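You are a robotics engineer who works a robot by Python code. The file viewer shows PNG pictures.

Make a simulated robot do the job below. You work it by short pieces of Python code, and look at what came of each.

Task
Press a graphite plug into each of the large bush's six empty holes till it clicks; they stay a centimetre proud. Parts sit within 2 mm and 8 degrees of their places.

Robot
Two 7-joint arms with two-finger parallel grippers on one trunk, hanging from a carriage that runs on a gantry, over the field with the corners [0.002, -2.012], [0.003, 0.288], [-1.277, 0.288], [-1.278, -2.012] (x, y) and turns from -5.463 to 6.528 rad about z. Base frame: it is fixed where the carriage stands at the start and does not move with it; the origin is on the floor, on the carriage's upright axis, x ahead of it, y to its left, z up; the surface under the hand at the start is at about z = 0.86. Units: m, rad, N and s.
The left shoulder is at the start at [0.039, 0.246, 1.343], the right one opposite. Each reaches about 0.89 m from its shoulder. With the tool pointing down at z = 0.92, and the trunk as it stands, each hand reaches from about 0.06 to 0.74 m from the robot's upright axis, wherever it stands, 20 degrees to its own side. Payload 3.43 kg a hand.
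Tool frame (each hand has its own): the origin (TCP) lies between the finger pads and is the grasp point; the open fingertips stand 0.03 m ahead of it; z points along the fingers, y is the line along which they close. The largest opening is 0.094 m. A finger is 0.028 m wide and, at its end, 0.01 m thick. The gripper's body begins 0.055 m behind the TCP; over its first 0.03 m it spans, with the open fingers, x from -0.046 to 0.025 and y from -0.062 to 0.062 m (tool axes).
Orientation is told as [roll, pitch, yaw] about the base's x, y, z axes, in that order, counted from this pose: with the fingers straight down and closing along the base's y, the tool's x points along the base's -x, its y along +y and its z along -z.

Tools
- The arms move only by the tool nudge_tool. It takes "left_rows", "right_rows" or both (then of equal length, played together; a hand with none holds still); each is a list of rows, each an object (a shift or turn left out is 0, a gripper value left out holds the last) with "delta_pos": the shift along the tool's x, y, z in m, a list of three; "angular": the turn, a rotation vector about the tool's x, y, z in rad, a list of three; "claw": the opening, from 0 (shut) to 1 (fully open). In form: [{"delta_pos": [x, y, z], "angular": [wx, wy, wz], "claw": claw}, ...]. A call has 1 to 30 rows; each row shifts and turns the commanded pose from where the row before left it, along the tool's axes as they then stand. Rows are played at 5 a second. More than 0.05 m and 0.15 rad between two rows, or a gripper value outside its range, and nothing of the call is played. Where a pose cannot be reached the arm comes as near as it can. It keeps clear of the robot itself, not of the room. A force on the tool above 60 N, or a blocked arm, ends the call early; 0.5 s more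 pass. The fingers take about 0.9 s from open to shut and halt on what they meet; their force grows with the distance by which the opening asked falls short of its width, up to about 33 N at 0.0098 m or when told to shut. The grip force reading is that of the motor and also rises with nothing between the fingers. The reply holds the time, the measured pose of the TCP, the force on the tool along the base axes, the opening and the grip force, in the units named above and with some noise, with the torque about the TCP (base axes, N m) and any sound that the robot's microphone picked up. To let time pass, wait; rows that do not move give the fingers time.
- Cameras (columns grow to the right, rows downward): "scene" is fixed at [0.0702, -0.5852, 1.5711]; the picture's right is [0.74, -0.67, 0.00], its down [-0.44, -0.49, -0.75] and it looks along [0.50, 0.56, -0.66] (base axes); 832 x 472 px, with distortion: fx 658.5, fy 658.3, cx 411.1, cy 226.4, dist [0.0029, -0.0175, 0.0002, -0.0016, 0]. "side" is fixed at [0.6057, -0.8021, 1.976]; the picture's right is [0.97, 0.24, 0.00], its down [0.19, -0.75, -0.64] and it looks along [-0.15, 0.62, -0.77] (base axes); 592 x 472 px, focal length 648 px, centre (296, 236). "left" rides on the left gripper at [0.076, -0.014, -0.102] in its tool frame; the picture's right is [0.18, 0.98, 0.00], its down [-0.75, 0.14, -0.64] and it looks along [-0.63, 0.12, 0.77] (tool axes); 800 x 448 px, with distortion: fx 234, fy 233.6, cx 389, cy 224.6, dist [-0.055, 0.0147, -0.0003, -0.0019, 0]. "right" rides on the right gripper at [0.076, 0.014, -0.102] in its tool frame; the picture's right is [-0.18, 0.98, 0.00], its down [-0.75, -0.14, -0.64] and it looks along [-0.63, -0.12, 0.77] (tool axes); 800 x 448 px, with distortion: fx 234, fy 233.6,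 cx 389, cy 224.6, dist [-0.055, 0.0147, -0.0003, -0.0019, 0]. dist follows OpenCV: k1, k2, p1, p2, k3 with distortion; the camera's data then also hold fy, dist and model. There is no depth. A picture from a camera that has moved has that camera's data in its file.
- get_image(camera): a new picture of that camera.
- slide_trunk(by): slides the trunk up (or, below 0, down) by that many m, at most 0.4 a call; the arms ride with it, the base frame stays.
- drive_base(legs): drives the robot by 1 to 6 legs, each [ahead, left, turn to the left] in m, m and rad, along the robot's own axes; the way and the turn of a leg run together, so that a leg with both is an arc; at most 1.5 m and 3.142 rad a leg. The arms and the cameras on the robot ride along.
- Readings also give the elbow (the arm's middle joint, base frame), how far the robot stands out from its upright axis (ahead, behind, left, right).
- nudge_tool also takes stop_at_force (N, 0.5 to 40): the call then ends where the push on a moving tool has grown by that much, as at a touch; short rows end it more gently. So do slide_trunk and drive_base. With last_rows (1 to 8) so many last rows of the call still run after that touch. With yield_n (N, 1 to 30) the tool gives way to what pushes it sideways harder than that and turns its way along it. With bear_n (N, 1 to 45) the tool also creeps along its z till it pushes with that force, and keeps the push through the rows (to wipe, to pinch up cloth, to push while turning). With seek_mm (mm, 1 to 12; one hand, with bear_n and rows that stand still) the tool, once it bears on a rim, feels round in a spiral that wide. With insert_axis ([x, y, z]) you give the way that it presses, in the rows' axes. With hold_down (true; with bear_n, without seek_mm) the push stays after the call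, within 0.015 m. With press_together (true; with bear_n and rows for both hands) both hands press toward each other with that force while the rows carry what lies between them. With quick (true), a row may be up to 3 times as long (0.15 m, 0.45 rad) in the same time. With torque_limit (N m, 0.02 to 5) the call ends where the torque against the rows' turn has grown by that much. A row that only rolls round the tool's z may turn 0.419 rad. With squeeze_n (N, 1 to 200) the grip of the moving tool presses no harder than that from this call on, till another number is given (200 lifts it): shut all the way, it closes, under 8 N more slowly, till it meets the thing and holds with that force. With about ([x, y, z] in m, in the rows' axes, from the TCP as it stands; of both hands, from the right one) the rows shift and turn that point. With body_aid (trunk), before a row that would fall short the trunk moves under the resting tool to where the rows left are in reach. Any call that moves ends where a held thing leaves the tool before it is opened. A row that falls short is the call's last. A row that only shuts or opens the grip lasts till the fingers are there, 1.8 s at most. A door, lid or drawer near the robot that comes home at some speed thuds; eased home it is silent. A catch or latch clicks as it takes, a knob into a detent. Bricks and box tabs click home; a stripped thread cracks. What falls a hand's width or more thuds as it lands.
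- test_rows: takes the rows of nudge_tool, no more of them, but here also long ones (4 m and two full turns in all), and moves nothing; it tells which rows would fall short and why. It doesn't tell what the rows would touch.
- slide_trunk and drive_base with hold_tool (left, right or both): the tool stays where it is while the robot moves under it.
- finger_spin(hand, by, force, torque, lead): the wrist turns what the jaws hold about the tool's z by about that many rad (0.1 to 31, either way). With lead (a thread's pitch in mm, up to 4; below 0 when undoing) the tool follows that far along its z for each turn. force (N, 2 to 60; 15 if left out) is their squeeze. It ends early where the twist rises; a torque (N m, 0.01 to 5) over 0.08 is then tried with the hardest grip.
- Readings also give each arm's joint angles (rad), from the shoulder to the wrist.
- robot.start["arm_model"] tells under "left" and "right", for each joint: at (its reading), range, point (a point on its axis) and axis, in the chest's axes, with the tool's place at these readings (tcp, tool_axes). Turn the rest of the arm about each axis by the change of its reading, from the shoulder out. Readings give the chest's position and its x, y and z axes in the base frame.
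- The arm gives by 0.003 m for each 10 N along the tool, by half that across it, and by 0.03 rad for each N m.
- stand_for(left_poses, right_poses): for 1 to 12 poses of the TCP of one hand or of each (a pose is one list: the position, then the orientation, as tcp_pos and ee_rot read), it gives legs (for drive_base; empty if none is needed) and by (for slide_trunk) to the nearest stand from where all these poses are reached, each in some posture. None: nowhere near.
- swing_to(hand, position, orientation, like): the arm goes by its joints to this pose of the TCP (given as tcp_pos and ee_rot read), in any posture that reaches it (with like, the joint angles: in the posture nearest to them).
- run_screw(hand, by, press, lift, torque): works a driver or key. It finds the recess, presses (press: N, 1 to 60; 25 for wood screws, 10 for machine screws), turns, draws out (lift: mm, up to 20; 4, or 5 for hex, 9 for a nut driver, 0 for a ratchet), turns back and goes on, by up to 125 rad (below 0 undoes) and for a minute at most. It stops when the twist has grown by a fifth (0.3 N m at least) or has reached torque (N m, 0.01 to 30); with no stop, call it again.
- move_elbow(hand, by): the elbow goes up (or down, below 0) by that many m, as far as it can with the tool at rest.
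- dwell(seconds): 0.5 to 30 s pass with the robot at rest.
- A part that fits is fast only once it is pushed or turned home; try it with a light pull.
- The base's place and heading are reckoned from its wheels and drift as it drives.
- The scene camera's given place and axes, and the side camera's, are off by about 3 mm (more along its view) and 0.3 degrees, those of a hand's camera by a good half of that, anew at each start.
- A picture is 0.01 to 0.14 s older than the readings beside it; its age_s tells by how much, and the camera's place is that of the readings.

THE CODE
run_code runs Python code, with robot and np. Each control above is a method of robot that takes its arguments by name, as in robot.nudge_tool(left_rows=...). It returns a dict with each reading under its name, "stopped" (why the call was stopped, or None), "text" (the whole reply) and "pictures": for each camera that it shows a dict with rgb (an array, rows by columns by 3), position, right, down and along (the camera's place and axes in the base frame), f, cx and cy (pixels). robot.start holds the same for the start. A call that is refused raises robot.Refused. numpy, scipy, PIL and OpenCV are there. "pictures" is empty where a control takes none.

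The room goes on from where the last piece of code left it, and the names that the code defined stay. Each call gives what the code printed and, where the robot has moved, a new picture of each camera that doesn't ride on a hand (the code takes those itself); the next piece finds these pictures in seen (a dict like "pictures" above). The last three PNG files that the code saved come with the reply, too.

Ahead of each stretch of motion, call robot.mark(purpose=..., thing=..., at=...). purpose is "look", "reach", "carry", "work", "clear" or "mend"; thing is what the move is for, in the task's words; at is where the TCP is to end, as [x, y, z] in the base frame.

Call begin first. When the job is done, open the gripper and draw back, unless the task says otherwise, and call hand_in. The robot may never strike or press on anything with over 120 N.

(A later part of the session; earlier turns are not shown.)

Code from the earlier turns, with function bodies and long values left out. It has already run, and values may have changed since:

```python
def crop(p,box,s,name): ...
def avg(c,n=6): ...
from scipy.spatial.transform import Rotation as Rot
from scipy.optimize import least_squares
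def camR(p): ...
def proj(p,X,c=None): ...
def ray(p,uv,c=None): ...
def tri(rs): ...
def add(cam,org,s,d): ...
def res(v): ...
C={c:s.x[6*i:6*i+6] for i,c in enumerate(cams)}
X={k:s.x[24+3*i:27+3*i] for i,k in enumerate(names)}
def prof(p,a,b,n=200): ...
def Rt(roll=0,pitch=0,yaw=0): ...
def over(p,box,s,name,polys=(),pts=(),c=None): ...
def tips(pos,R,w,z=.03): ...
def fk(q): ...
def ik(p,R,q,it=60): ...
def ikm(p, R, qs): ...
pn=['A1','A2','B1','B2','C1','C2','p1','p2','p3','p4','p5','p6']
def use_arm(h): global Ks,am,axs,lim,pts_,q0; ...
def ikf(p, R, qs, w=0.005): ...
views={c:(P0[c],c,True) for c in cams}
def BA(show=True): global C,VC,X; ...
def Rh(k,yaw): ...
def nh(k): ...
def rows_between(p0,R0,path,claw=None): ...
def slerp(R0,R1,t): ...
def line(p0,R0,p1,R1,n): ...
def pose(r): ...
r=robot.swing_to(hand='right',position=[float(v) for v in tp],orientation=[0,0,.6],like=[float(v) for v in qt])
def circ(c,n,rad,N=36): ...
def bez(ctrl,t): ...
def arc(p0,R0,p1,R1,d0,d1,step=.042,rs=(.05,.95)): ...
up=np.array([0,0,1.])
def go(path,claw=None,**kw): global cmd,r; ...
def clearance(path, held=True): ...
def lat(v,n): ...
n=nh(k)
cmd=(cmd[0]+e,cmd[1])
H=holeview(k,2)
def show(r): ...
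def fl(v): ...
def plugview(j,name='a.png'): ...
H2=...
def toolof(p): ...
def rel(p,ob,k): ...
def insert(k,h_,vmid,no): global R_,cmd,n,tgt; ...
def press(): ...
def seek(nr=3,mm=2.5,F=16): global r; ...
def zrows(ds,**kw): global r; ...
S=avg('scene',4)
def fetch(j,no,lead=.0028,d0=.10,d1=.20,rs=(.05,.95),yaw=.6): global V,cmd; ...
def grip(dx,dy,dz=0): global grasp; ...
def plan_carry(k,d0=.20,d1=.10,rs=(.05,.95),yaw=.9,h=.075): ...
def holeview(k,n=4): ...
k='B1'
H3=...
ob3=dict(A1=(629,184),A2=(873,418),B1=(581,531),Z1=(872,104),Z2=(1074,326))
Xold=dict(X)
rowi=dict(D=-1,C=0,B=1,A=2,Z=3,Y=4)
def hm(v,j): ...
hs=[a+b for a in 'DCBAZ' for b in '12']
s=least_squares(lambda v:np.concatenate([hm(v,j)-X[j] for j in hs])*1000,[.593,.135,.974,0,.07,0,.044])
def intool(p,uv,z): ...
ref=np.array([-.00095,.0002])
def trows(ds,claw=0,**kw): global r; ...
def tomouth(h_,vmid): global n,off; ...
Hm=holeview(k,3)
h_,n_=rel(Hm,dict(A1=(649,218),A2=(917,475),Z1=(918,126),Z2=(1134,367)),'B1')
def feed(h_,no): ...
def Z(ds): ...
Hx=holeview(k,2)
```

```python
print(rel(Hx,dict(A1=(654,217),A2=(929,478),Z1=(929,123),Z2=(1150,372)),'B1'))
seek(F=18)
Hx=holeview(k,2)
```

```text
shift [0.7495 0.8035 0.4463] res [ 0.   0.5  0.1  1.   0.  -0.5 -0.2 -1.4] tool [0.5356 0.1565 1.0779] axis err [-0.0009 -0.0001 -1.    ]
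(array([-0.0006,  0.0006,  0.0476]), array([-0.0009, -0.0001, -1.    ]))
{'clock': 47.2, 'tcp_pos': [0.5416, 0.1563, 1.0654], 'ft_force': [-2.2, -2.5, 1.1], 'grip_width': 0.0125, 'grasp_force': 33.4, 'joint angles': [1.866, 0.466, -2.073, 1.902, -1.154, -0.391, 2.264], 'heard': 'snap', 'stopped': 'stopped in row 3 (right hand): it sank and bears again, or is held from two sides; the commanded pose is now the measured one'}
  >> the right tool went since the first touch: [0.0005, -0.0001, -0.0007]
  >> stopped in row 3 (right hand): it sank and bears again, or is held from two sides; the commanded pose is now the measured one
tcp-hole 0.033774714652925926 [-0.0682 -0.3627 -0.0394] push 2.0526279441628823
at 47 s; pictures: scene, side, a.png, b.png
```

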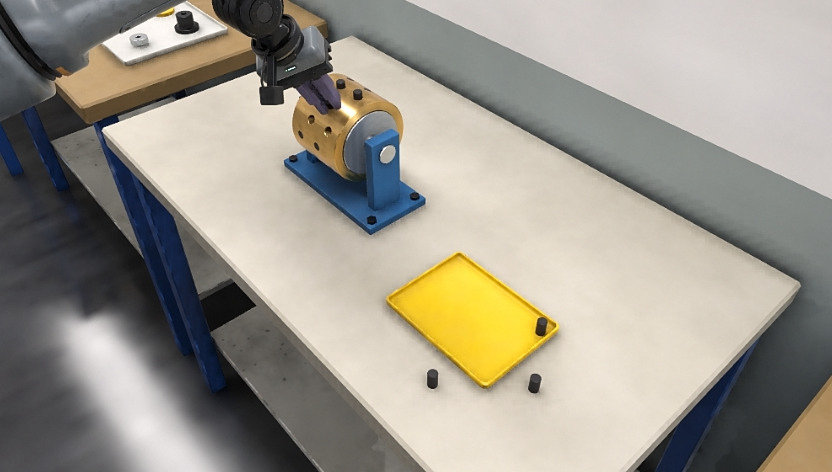

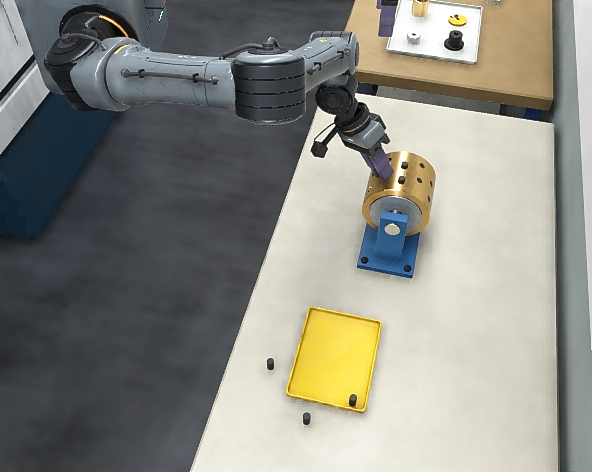

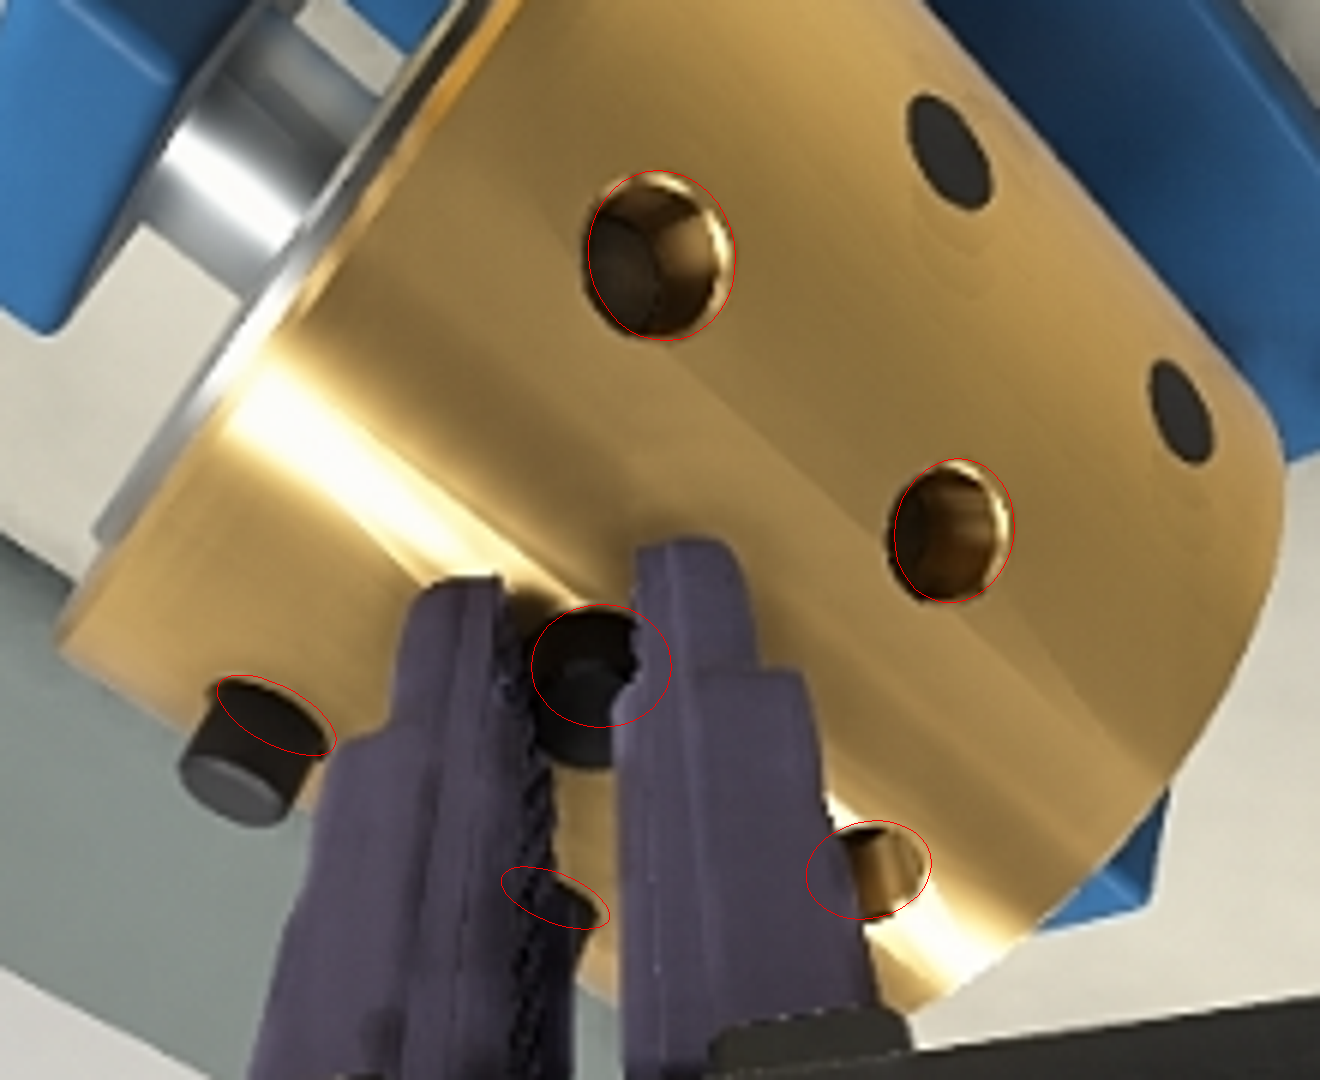

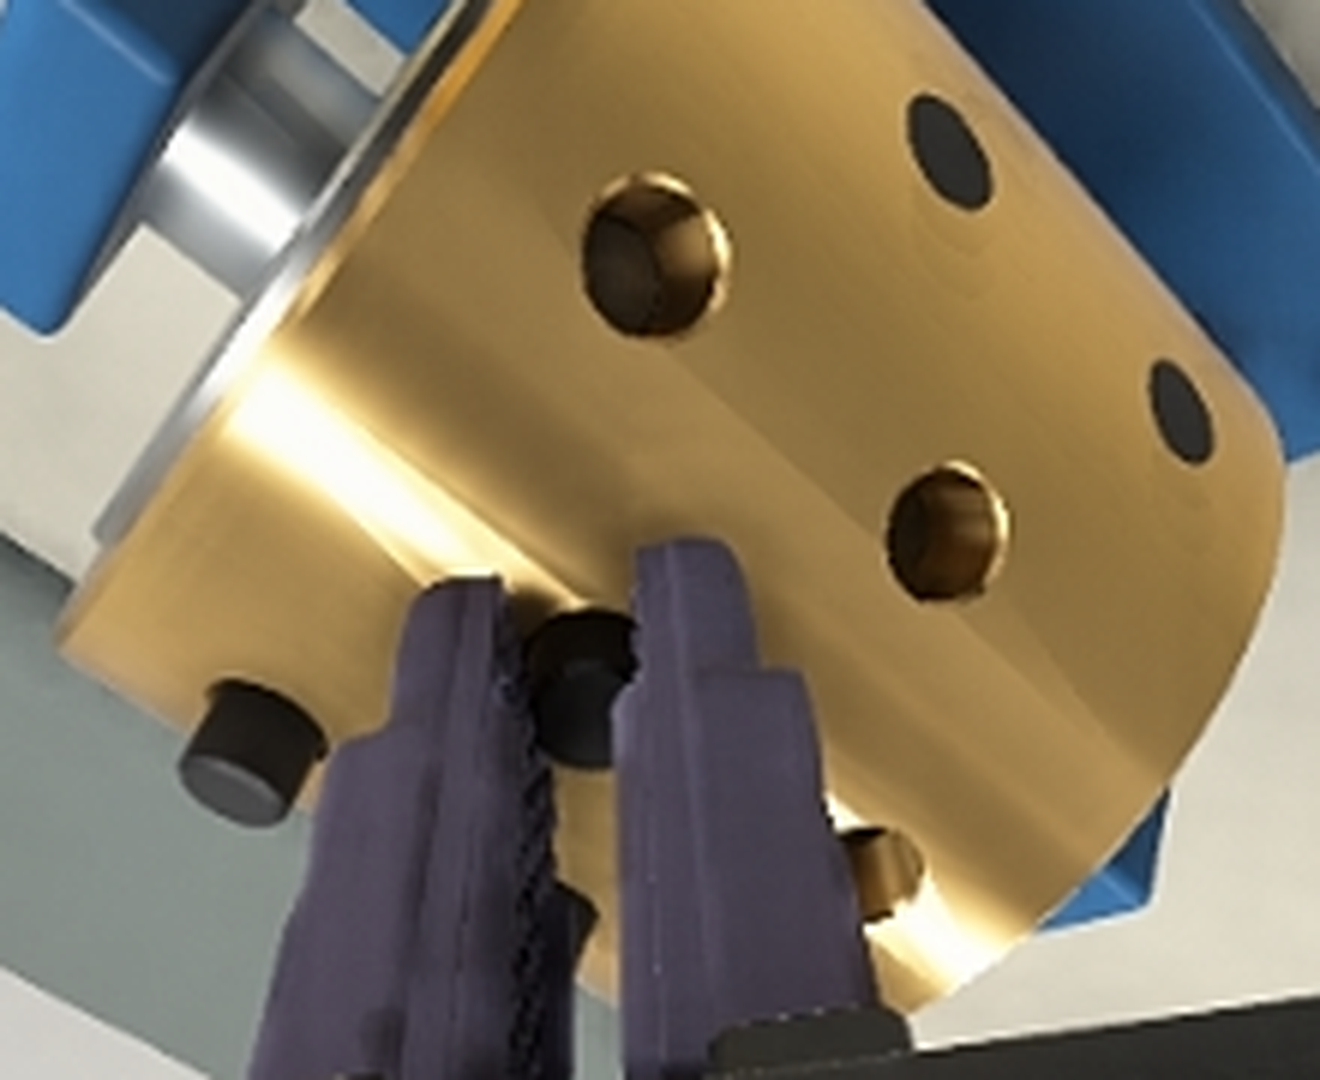

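```python
print(rel(Hx,dict(A1=(656,256),A2=(949,533),Z1=(950,152),Z2=(1182,412)),'B1'))
f=trows(Z([-.0018,-.0012,0,0]))
```

```text
shift [ 0.3988 -0.4113  0.3513] res [ 0.4  1.2  0.2 -0.  -0.  -0.5 -0.5 -1. ] tool [0.5414 0.1551 1.0658] axis err [-0.0024 -0.0012 -1.    ]
(array([-0.0012,  0.0003,  0.0341]), array([-0.0024, -0.0012, -1.    ]))
{'clock': 48.0, 'tcp_pos': [0.5403, 0.1572, 1.0671], 'ft_force': [-0.5, -1.5, -1.1], 'grip_width': 0.0125, 'grasp_force': 32.7, 'joint angles': [1.869, 0.468, -2.07, 1.908, -1.159, -0.387, 2.267], 'heard': 'pop', 'stopped': None}
tcp-hole 0.0359 [-0.3071  0.5373 -0.1773] push -0.7 Ftool [ 1.8 -0.2  0.7]
at 48 s; pictures: scene, side
```

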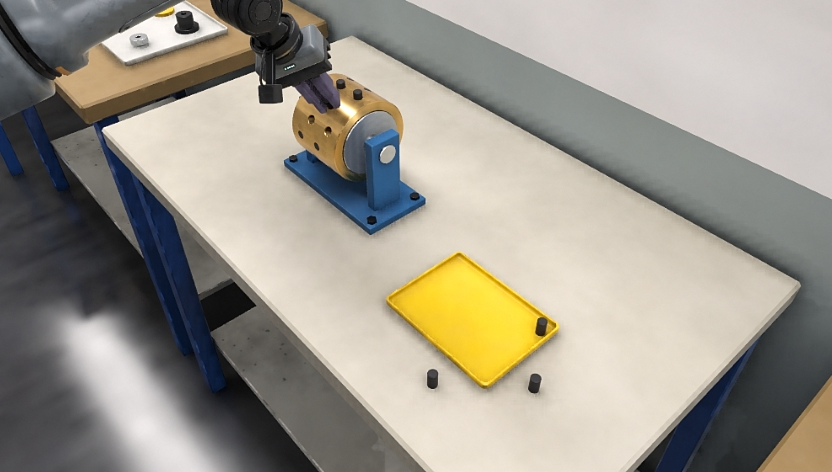

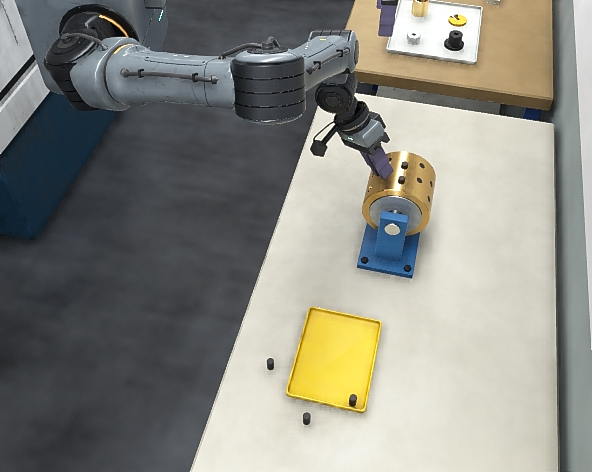

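```python
robot.mark(purpose='mend',thing='graphite plug 3',at=fl(X[k]+n*.033))
trows([[.0004,0,-.004],[0,0,-.005],[0,0,-.0015]])
f=trows(Z([.0045,.0045,.0045,.003,.002,.002,.001]),stop_at_force=32)
```

```text
{'clock': 49.1, 'tcp_pos': [0.5349, 0.1568, 1.0757], 'ft_force': [0.0, -0.3, -1.5], 'grip_width': 0.0125, 'grasp_force': 32.7, 'joint angles': [1.887, 0.471, -2.056, 1.93, -1.183, -0.377, 2.29], 'stopped': None}
tcp-hole 0.046 [-0.6332  0.1373 -0.3656] push -1.3 Ftool [0.7 0.4 1.3]
{'clock': 50.7, 'tcp_pos': [0.542, 0.1567, 1.0651], 'ft_force': [-13.1, -3.7, 16.7], 'grip_width': 0.0125, 'grasp_force': 33.5, 'joint angles': [1.857, 0.468, -2.065, 1.897, -1.159, -0.396, 2.257], 'heard': 'snap', 'stopped': None}
tcp-hole 0.0333 [0.1019 0.0373 0.0588] push 21.0 Ftool [  4.7   0.1 -21. ]
at 51 s; pictures: scene, side
```

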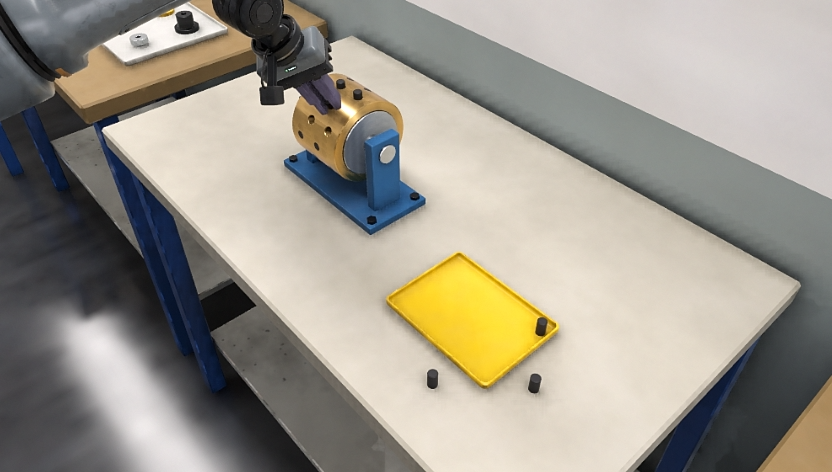

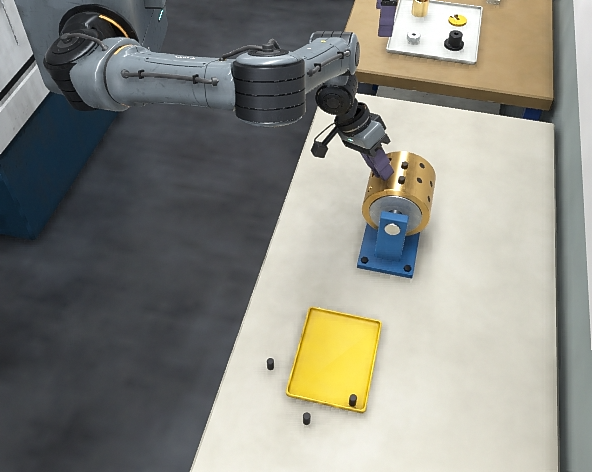

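```python
f=trows(Z([-.004,-.0033,-.0015,0,0,0])); print(r['text'].split('chest axes')[1])
```

```text
{'clock': 52.0, 'tcp_pos': [0.542, 0.1566, 1.0651], 'ft_force': [-0.7, 0.5, -3.3], 'grip_width': 0.0125, 'grasp_force': 32.6, 'joint angles': [1.857, 0.471, -2.063, 1.901, -1.161, -0.398, 2.258], 'stopped': None}
tcp-hole 0.0333 [ 0.1019 -0.0627  0.0588] push -2.5 Ftool [1.  2.1 2.5]
: [[0.981, 0.1941, -0.0001], [-0.1941, 0.981, 0.0001], [0.0001, -0.0001, 1.0]]
at 52 s; pictures: scene, side
```

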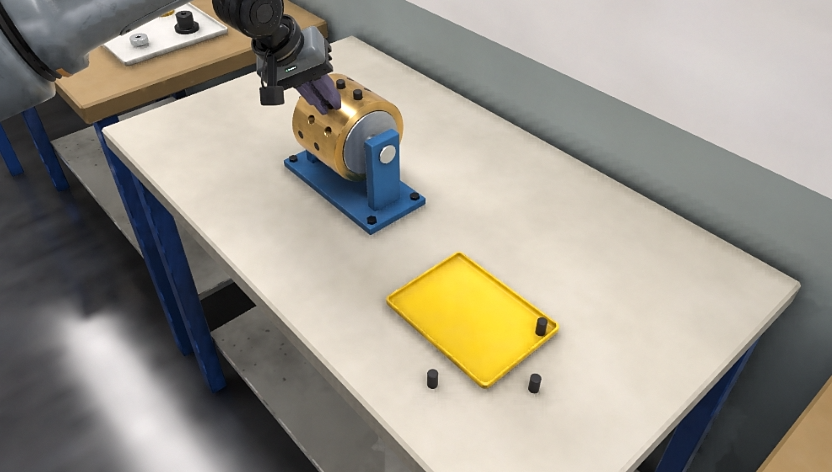

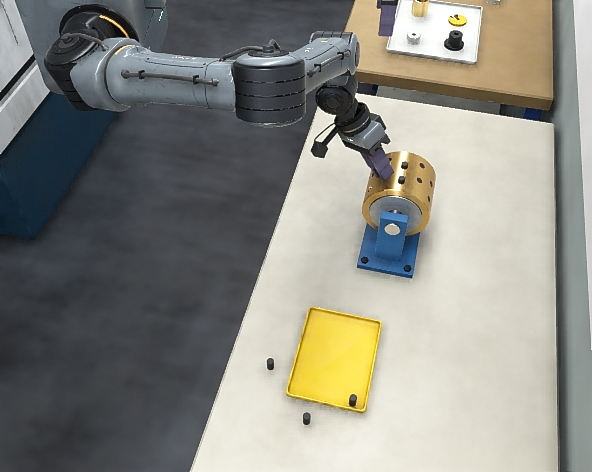

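```python
robot.mark(purpose='work',thing='graphite plug 3',at=fl(X[k]+n*.033))
f=trows(Z([-.0009,0]))
if 'heard' not in r: f=trows(Z([-.0009,0,0]))
```

```text
{'clock': 52.6, 'tcp_pos': [0.5416, 0.1568, 1.0663], 'ft_force': [0.3, 0.1, -1.4], 'grip_width': 0.0125, 'grasp_force': 32.9, 'joint angles': [1.859, 0.473, -2.059, 1.904, -1.164, -0.394, 2.26], 'heard': 'pop', 'stopped': None}
tcp-hole 0.0346 [0.3215 0.1373 0.1856] push -1.4 Ftool [0.2 0.4 1.4]
at 53 s; pictures: scene, side
```

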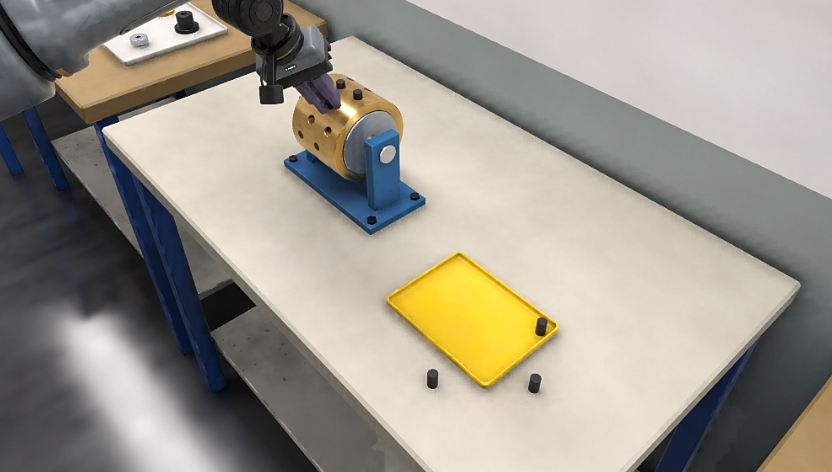

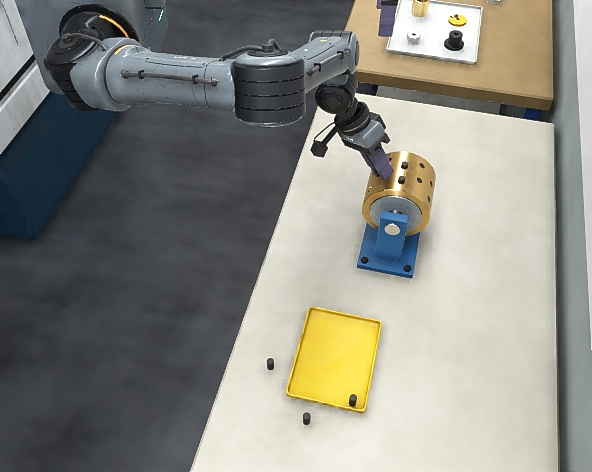

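```python
robot.mark(purpose='mend',thing='graphite plug 3',at=fl(X[k]+n*.033))
trows([[.0002,.0003,-.004],[0,0,-.005],[0,0,-.0015]])   # command at 46.0
f=trows(Z([.0045,.0045,.004,.003,.002,.0017,.001]),stop_at_force=32)  # 25.3
if r.get('heard')=='snap' and not r['stopped']:
    f=trows(Z([-.004,-.0035,-.0015,0,0]))
    print([ (a,b) for a,b in r.items() if 'mean' in a])
```

```text
{'clock': 53.6, 'tcp_pos': [0.5362, 0.1555, 1.0759], 'ft_force': [-0.6, 0.1, -0.7], 'grip_width': 0.0125, 'grasp_force': 33.0, 'joint angles': [1.89, 0.469, -2.065, 1.934, -1.176, -0.379, 2.292], 'stopped': None}
tcp-hole 0.0456 [ 0.4284 -1.1627  0.2474] push -0.3 Ftool [0.5 0.7 0.3]
{'clock': 55.3, 'tcp_pos': [0.5421, 0.1563, 1.0645], 'ft_force': [-13.9, -3.6, 21.0], 'grip_width': 0.0125, 'grasp_force': 33.3, 'joint angles': [1.864, 0.464, -2.07, 1.897, -1.155, -0.393, 2.26], 'heard': 'snap', 'stopped': None}
tcp-hole 0.0327 [-0.0829 -0.3627 -0.0479] push 25.1 Ftool [  3.7  -1.1 -25.1]
{'clock': 56.4, 'tcp_pos': [0.542, 0.1563, 1.0645], 'ft_force': [2.8, 0.0, -3.0], 'grip_width': 0.0125, 'grasp_force': 32.7, 'joint angles': [1.862, 0.468, -2.068, 1.902, -1.157, -0.394, 2.264], 'stopped': None}
tcp-hole 0.0328 [-0.1579 -0.3627 -0.0912] push -4.0 Ftool [-0.6 -0.7  4. ]
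[('left_mean force', [0.32, 0.27, -0.07]), ('right_mean force', [2.23, -0.67, -3.08])]
at 56 s; pictures: scene, side
```

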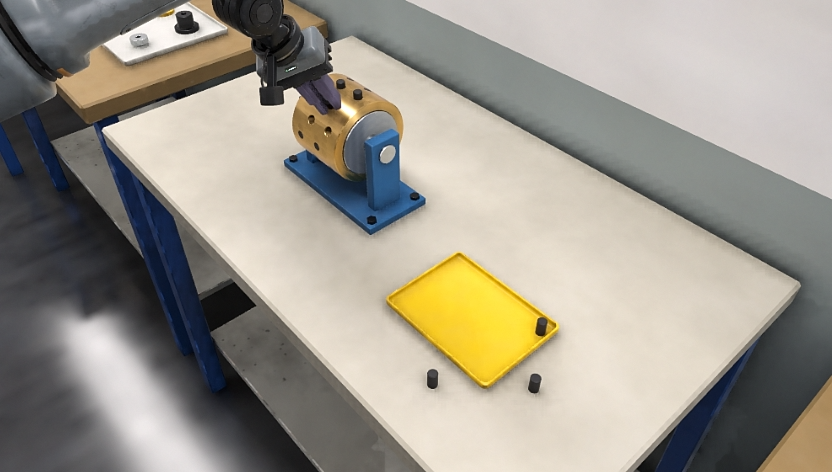

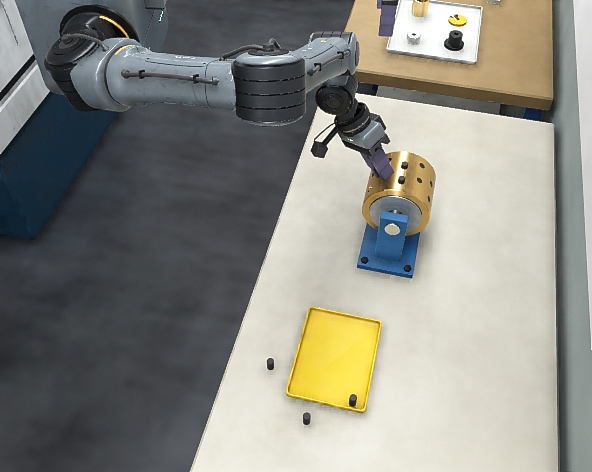

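```python
def release(no,relax):
    global r,cmd
    robot.mark(purpose='clear',thing='graphite plug %d'%no,at=fl(pose(r)[0]))
    r=robot.nudge_tool(right_rows=[{'delta_pos':[0,0,relax],'claw':0},{'claw':.32}]); show(r); cmd=pose(r)
    return 'heard' not in r
if release(3,.0015):
    p0,R0=cmd; g=X['C1']+up*.0336+[-.0005,0,0]; R1=Rh('C1',.9); a=p0+n*.02; b=g+up*.02
    path=[(p0+n*.008,R0),(a,R0)]+[(a+(b-a)*t+(n+up)/2*.012*np.sin(np.pi*t),slerp(R0,R1,t)) for t in (.13,.37,.63,.87,1)]+[(g+up*.011,R1),(g+up*.004,R1),(g,R1)]
    print(clearance(path,False))
    robot.mark(purpose='mend',thing='graphite plug 2',at=fl(g))
    go(path,.32); k='C1'; n=nh(k)
    V=avg('right',3); crop(V,(340,140,450,230),10,'a.png'); print(toolof(V)[0]-X[k])
    crop(avg('scene',4),(315,60,385,120),14,'b.png')
```

```text
{'clock': 57.5, 'tcp_pos': [0.5415, 0.1565, 1.0645], 'ft_force': [-2.6, 0.9, 0.7], 'grip_width': 0.03, 'grasp_force': 0.0, 'joint angles': [1.861, 0.468, -2.068, 1.902, -1.157, -0.394, 2.264], 'stopped': None}
[ 2. 14. 16. 20. 21. 17. 15.  6.  0.  0.]
{'clock': 59.9, 'tcp_pos': [0.5951, 0.1356, 1.0783], 'ft_force': [0.5, -0.1, -0.1], 'grip_width': 0.0306, 'grasp_force': 0.2, 'joint angles': [1.874, 0.363, -2.124, 1.33, -1.208, 0.372, 1.819], 'stopped': None}
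err [ 2.0554  1.0173 -0.8157] [-0.0037 -0.0047  0.006 ]
[ 0.0002 -0.0004  0.033 ]
at 60 s; pictures: scene, side, a.png, b.png
```

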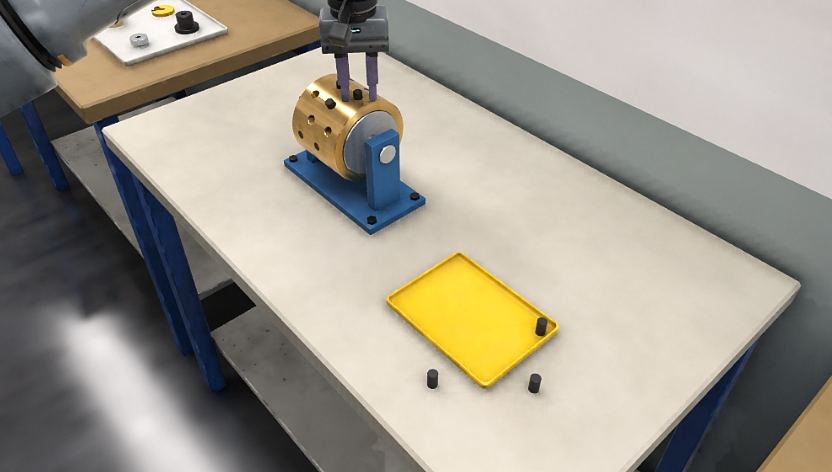

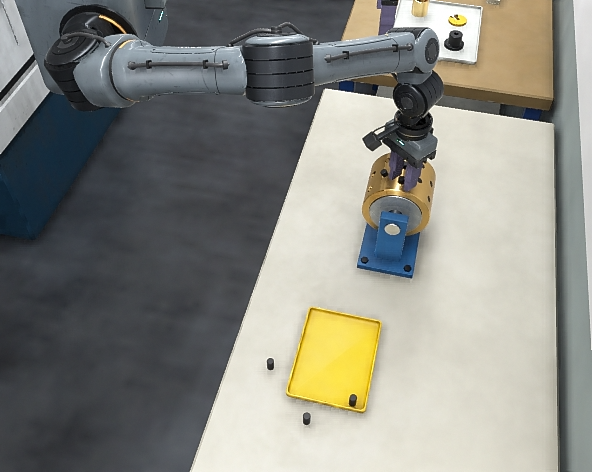

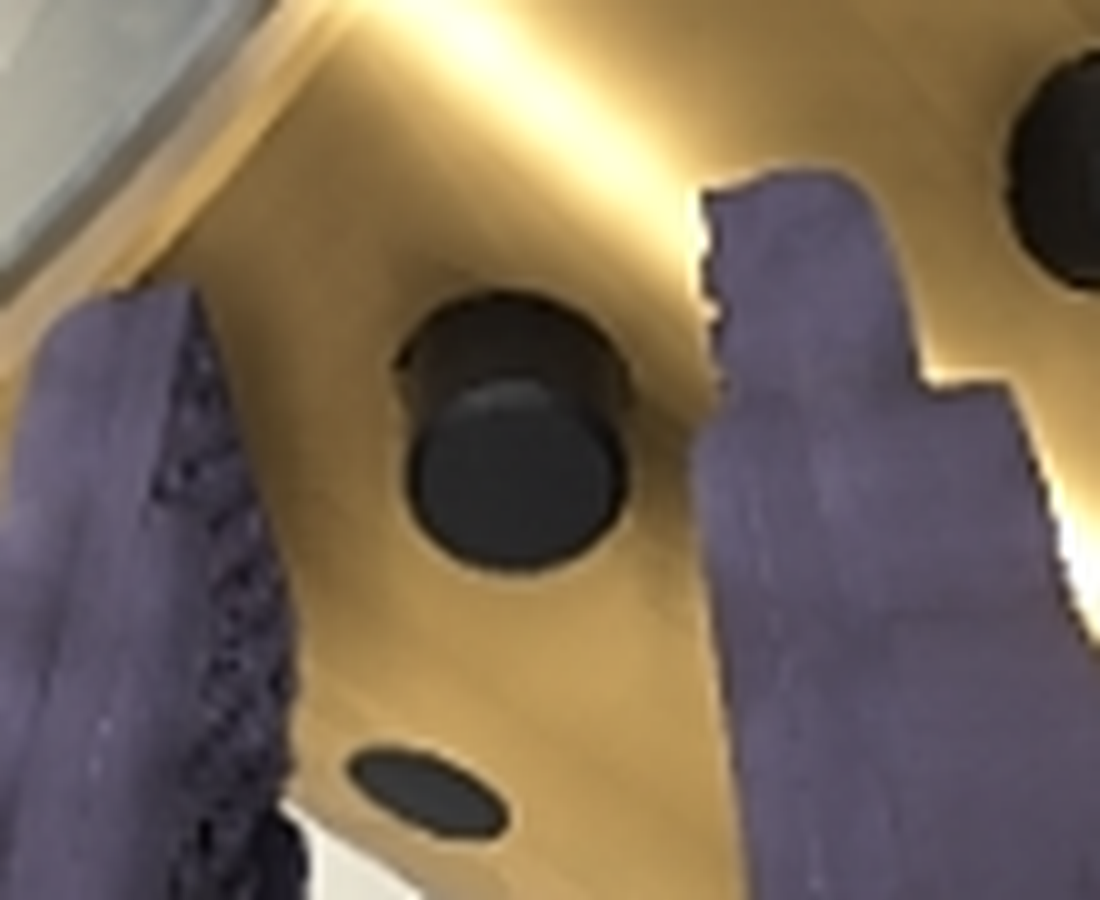

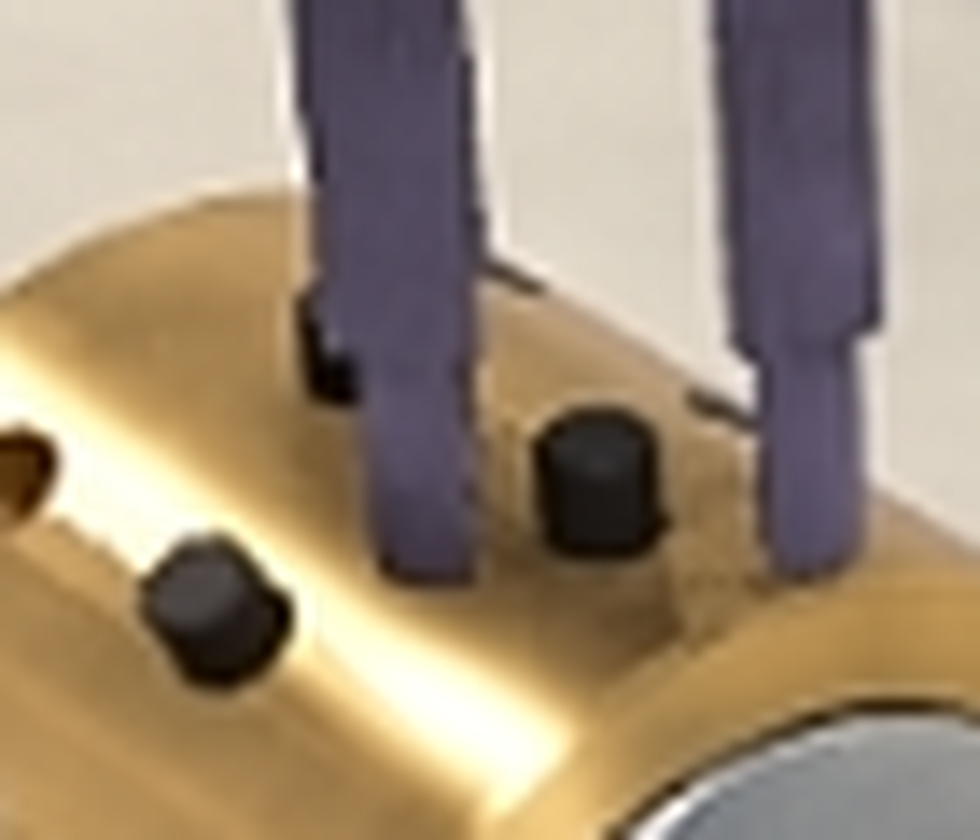

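```python
print(intool(V,[340+51.7,140+47.8],.0235))
if grip(.0007,.0022,0):
    trows(Z([-.003,-.005,-.003]))
    if 'heard' not in r:
        f=trows(Z([.004,.004,.004,.003,.002,.0015,.001]),stop_at_force=32)
```

```text
[0.0001 0.0021 0.0235]
{'clock': 60.8, 'tcp_pos': [0.5922, 0.1351, 1.0781], 'ft_force': [0.6, -0.5, -1.4], 'grip_width': 0.0124, 'grasp_force': 32.8, 'joint angles': [1.874, 0.367, -2.119, 1.342, -1.208, 0.367, 1.826], 'stopped': None}
err [ 1.3139 -0.3019 -1.0157] [-0.005  -0.0063  0.006 ]
{'clock': 61.9, 'tcp_pos': [0.5919, 0.1351, 1.0892], 'ft_force': [1.9, -1.0, -1.0], 'grip_width': 0.0124, 'grasp_force': 33.0, 'joint angles': [1.892, 0.368, -2.11, 1.347, -1.227, 0.375, 1.824], 'stopped': None}
tcp-hole 0.0437 [-1.6446  0.5173  0.    ] push -1.0 Ftool [-0.4 -2.1  1. ]
{'clock': 63.6, 'tcp_pos': [0.5932, 0.135, 1.0769], 'ft_force': [-5.4, -4.2, 20.1], 'grip_width': 0.0124, 'grasp_force': 33.1, 'joint angles': [1.868, 0.368, -2.108, 1.337, -1.215, 0.367, 1.82], 'stopped': None}
tcp-hole 0.0314 [-0.3446  0.4173  0.    ] push 20.1 Ftool [  6.6   1.6 -20.1]
at 64 s; pictures: scene, side
```

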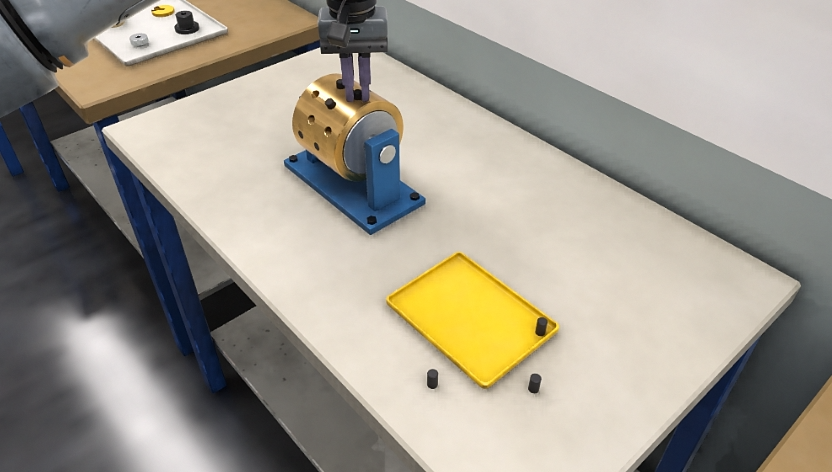

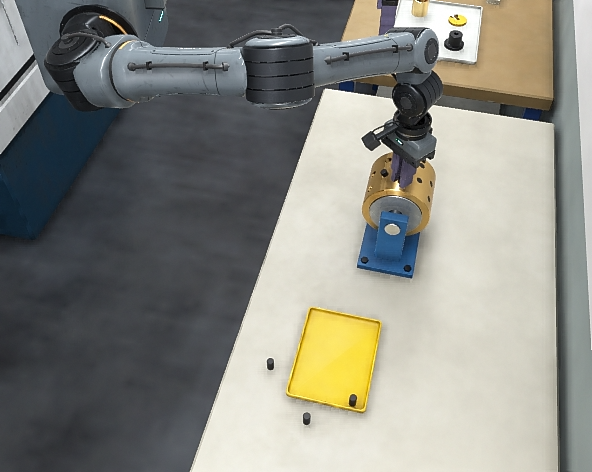

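```python
V2=avg('right',3); crop(V2,(340,140,450,230),10,'a.png'); print(toolof(V2)[0]-X[k])
S3=avg('scene',6)
over(S3,(330,60,385,115),16,'b.png',[circ(X[j]+nh(j)*.01,nh(j),.007) for j in ['C1','C2']],c=VC['scene'])
over(S,(330,60,385,115),16,'c.png',[circ(X[j]+nh(j)*.01,nh(j),.007) for j in ['C1','C2']],c=VC['scene'])
print(r['right_wrist_torque'],r['right_ee_rot'])
```

```text
[-0.002   0.0008  0.0322]
[-0.1, 0.16, 0.0] [0.0, 0.0, 0.904]
at 64 s; pictures: a.png, b.png, c.png
```

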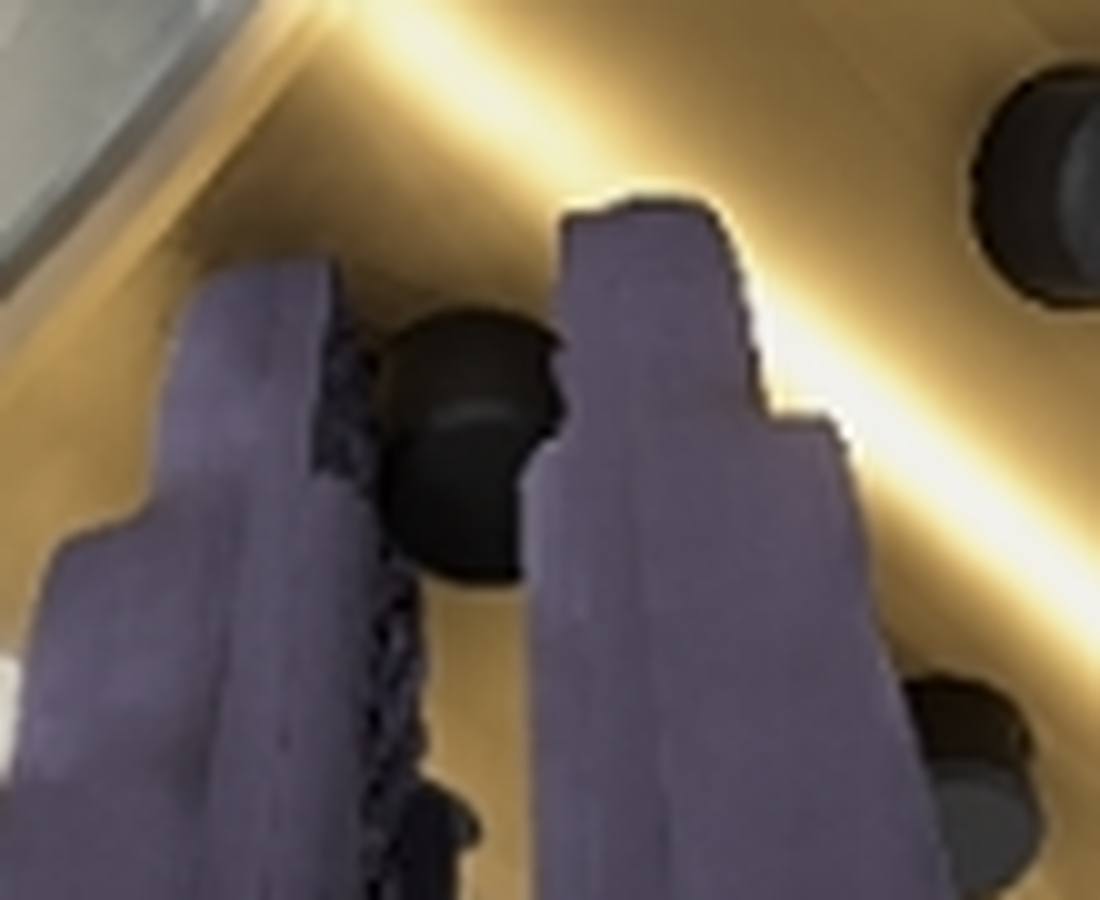

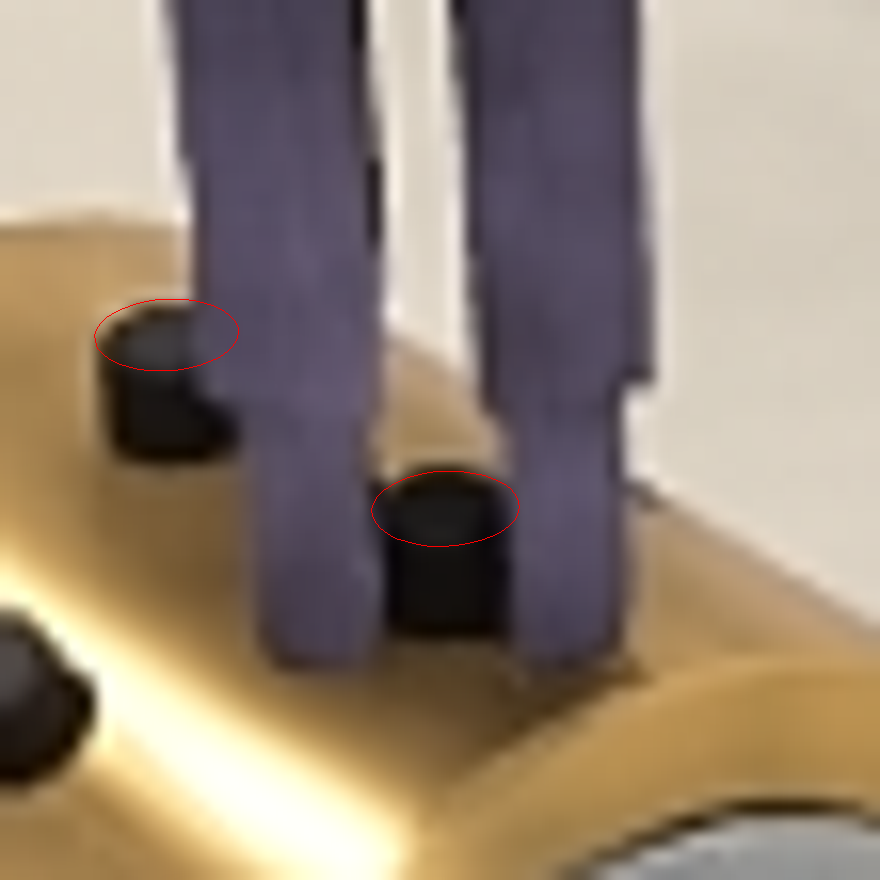

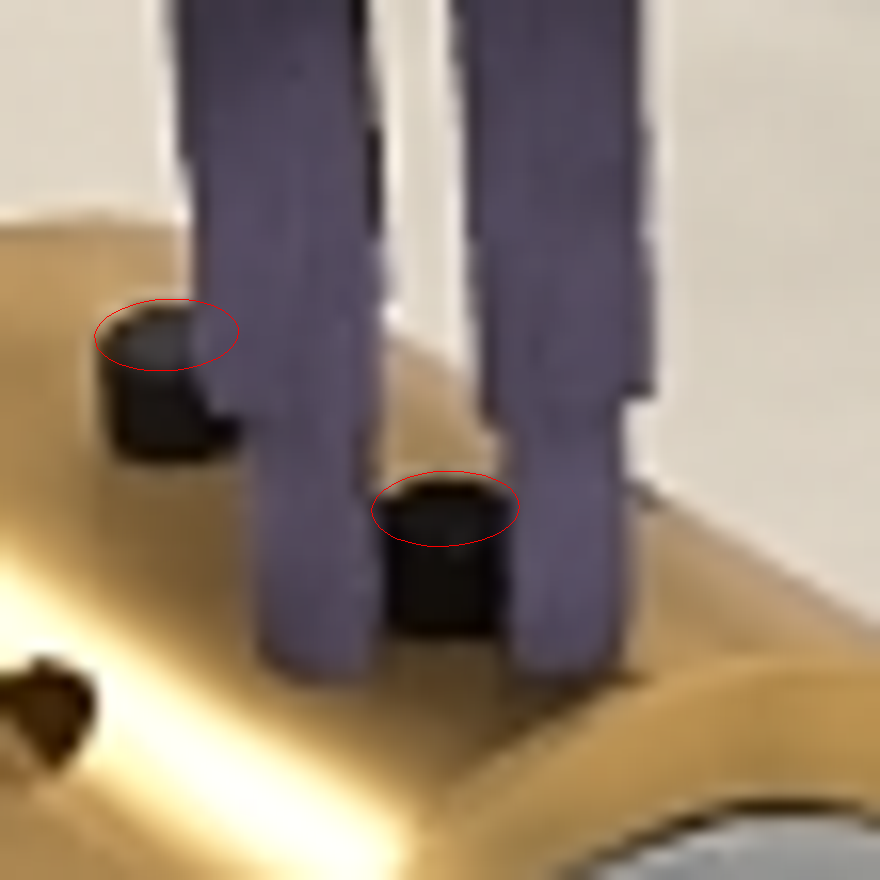

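```python
f=trows([[.0007,.0002,.0015],[.0005,0,.0015],[0,0,0],[0,0,0]])
```

```text
{'clock': 64.5, 'tcp_pos': [0.5932, 0.135, 1.0769], 'ft_force': [-4.5, -4.1, 24.1], 'grip_width': 0.0124, 'grasp_force': 33.1, 'joint angles': [1.866, 0.37, -2.107, 1.34, -1.215, 0.365, 1.822], 'stopped': None}
tcp-hole 0.0314 [-0.3446  0.4173  0.    ] push 24.1 Ftool [  6.    1.  -24.1]
at 65 s; pictures: scene, side
```

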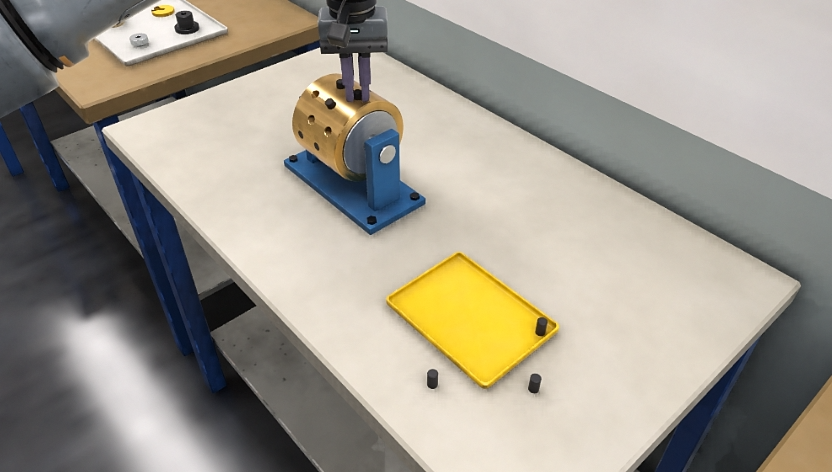

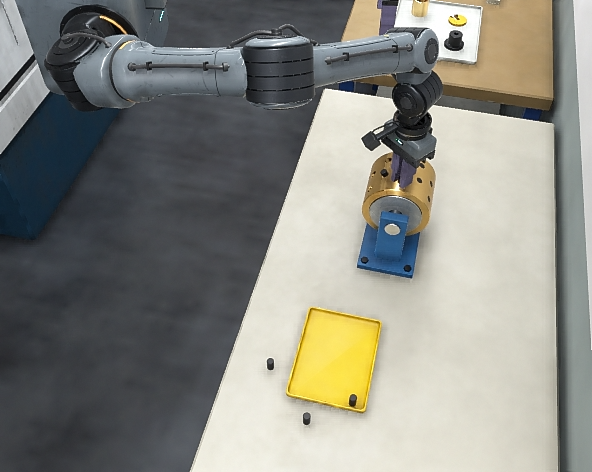

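```python
f=trows([[.001,.0002,-.0025],[.001,0,-.0015],[.0008,0,0]])
```

```text
{'clock': 65.4, 'tcp_pos': [0.5929, 0.135, 1.0769], 'ft_force': [2.8, 3.5, 13.1], 'grip_width': 0.0124, 'grasp_force': 33.5, 'joint angles': [1.868, 0.379, -2.105, 1.353, -1.211, 0.353, 1.827], 'stopped': None}
tcp-hole 0.0314 [-0.6446  0.4173  0.    ] push 13.1 Ftool [ -4.6  -0.1 -13.1]
at 65 s; pictures: scene, side
```

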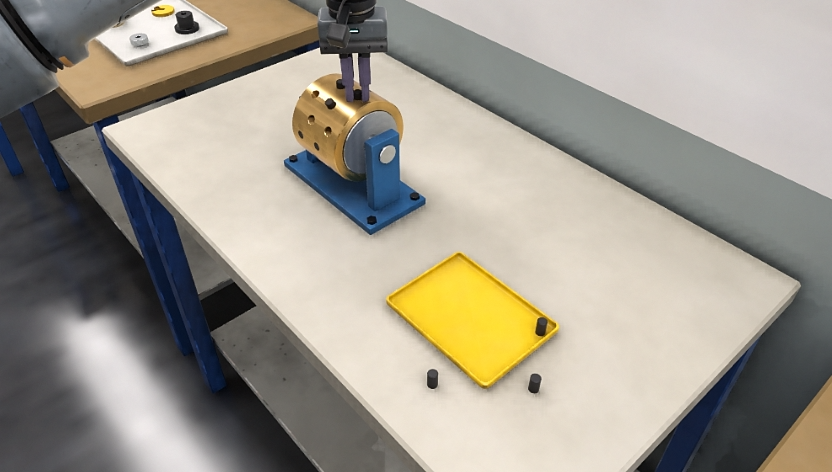

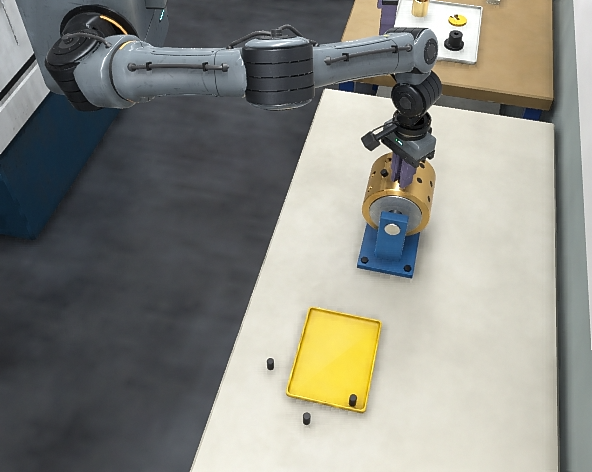

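```python
f=trows(Z([.0025,.002,.002,.0015,0,0]))
```

```text
{'clock': 66.7, 'tcp_pos': [0.593, 0.135, 1.0769], 'ft_force': [-4.0, 0.0, 31.3], 'grip_width': 0.0124, 'grasp_force': 33.4, 'joint angles': [1.866, 0.377, -2.103, 1.349, -1.215, 0.354, 1.826], 'stopped': None}
tcp-hole 0.0314 [-0.5446  0.4173  0.    ] push 31.3 Ftool [  2.3   3.  -31.3]
at 67 s; pictures: scene, side
```

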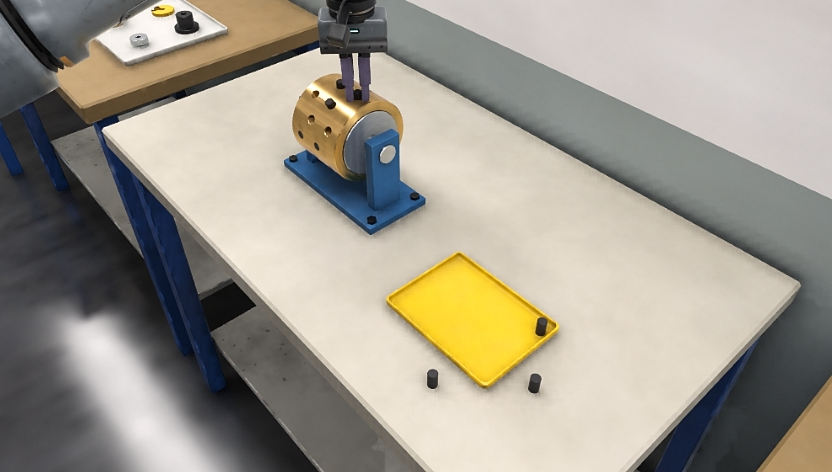

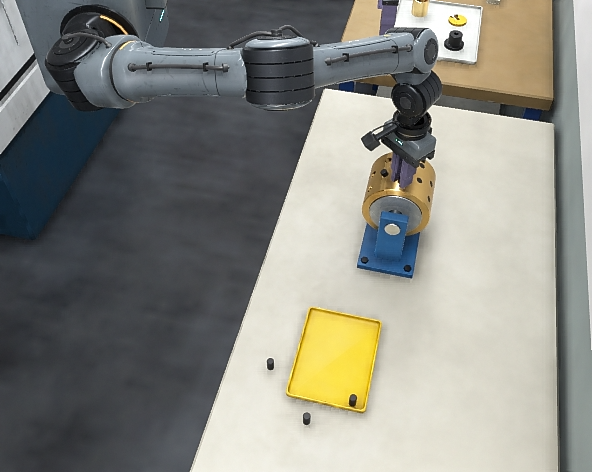

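```python
V3=holeview(k,5); crop(V3,(355,160,420,210),18,'c.png')
print(r['right_wrist_torque'],r['right_ee_rot'],r['right_mean force'])
```

```text
[-0.18, 0.06, 0.03] [-0.005, -0.004, 0.904] [-3.49, 0.3, 31.94]
at 67 s; pictures: a.png, b.png, c.png
```

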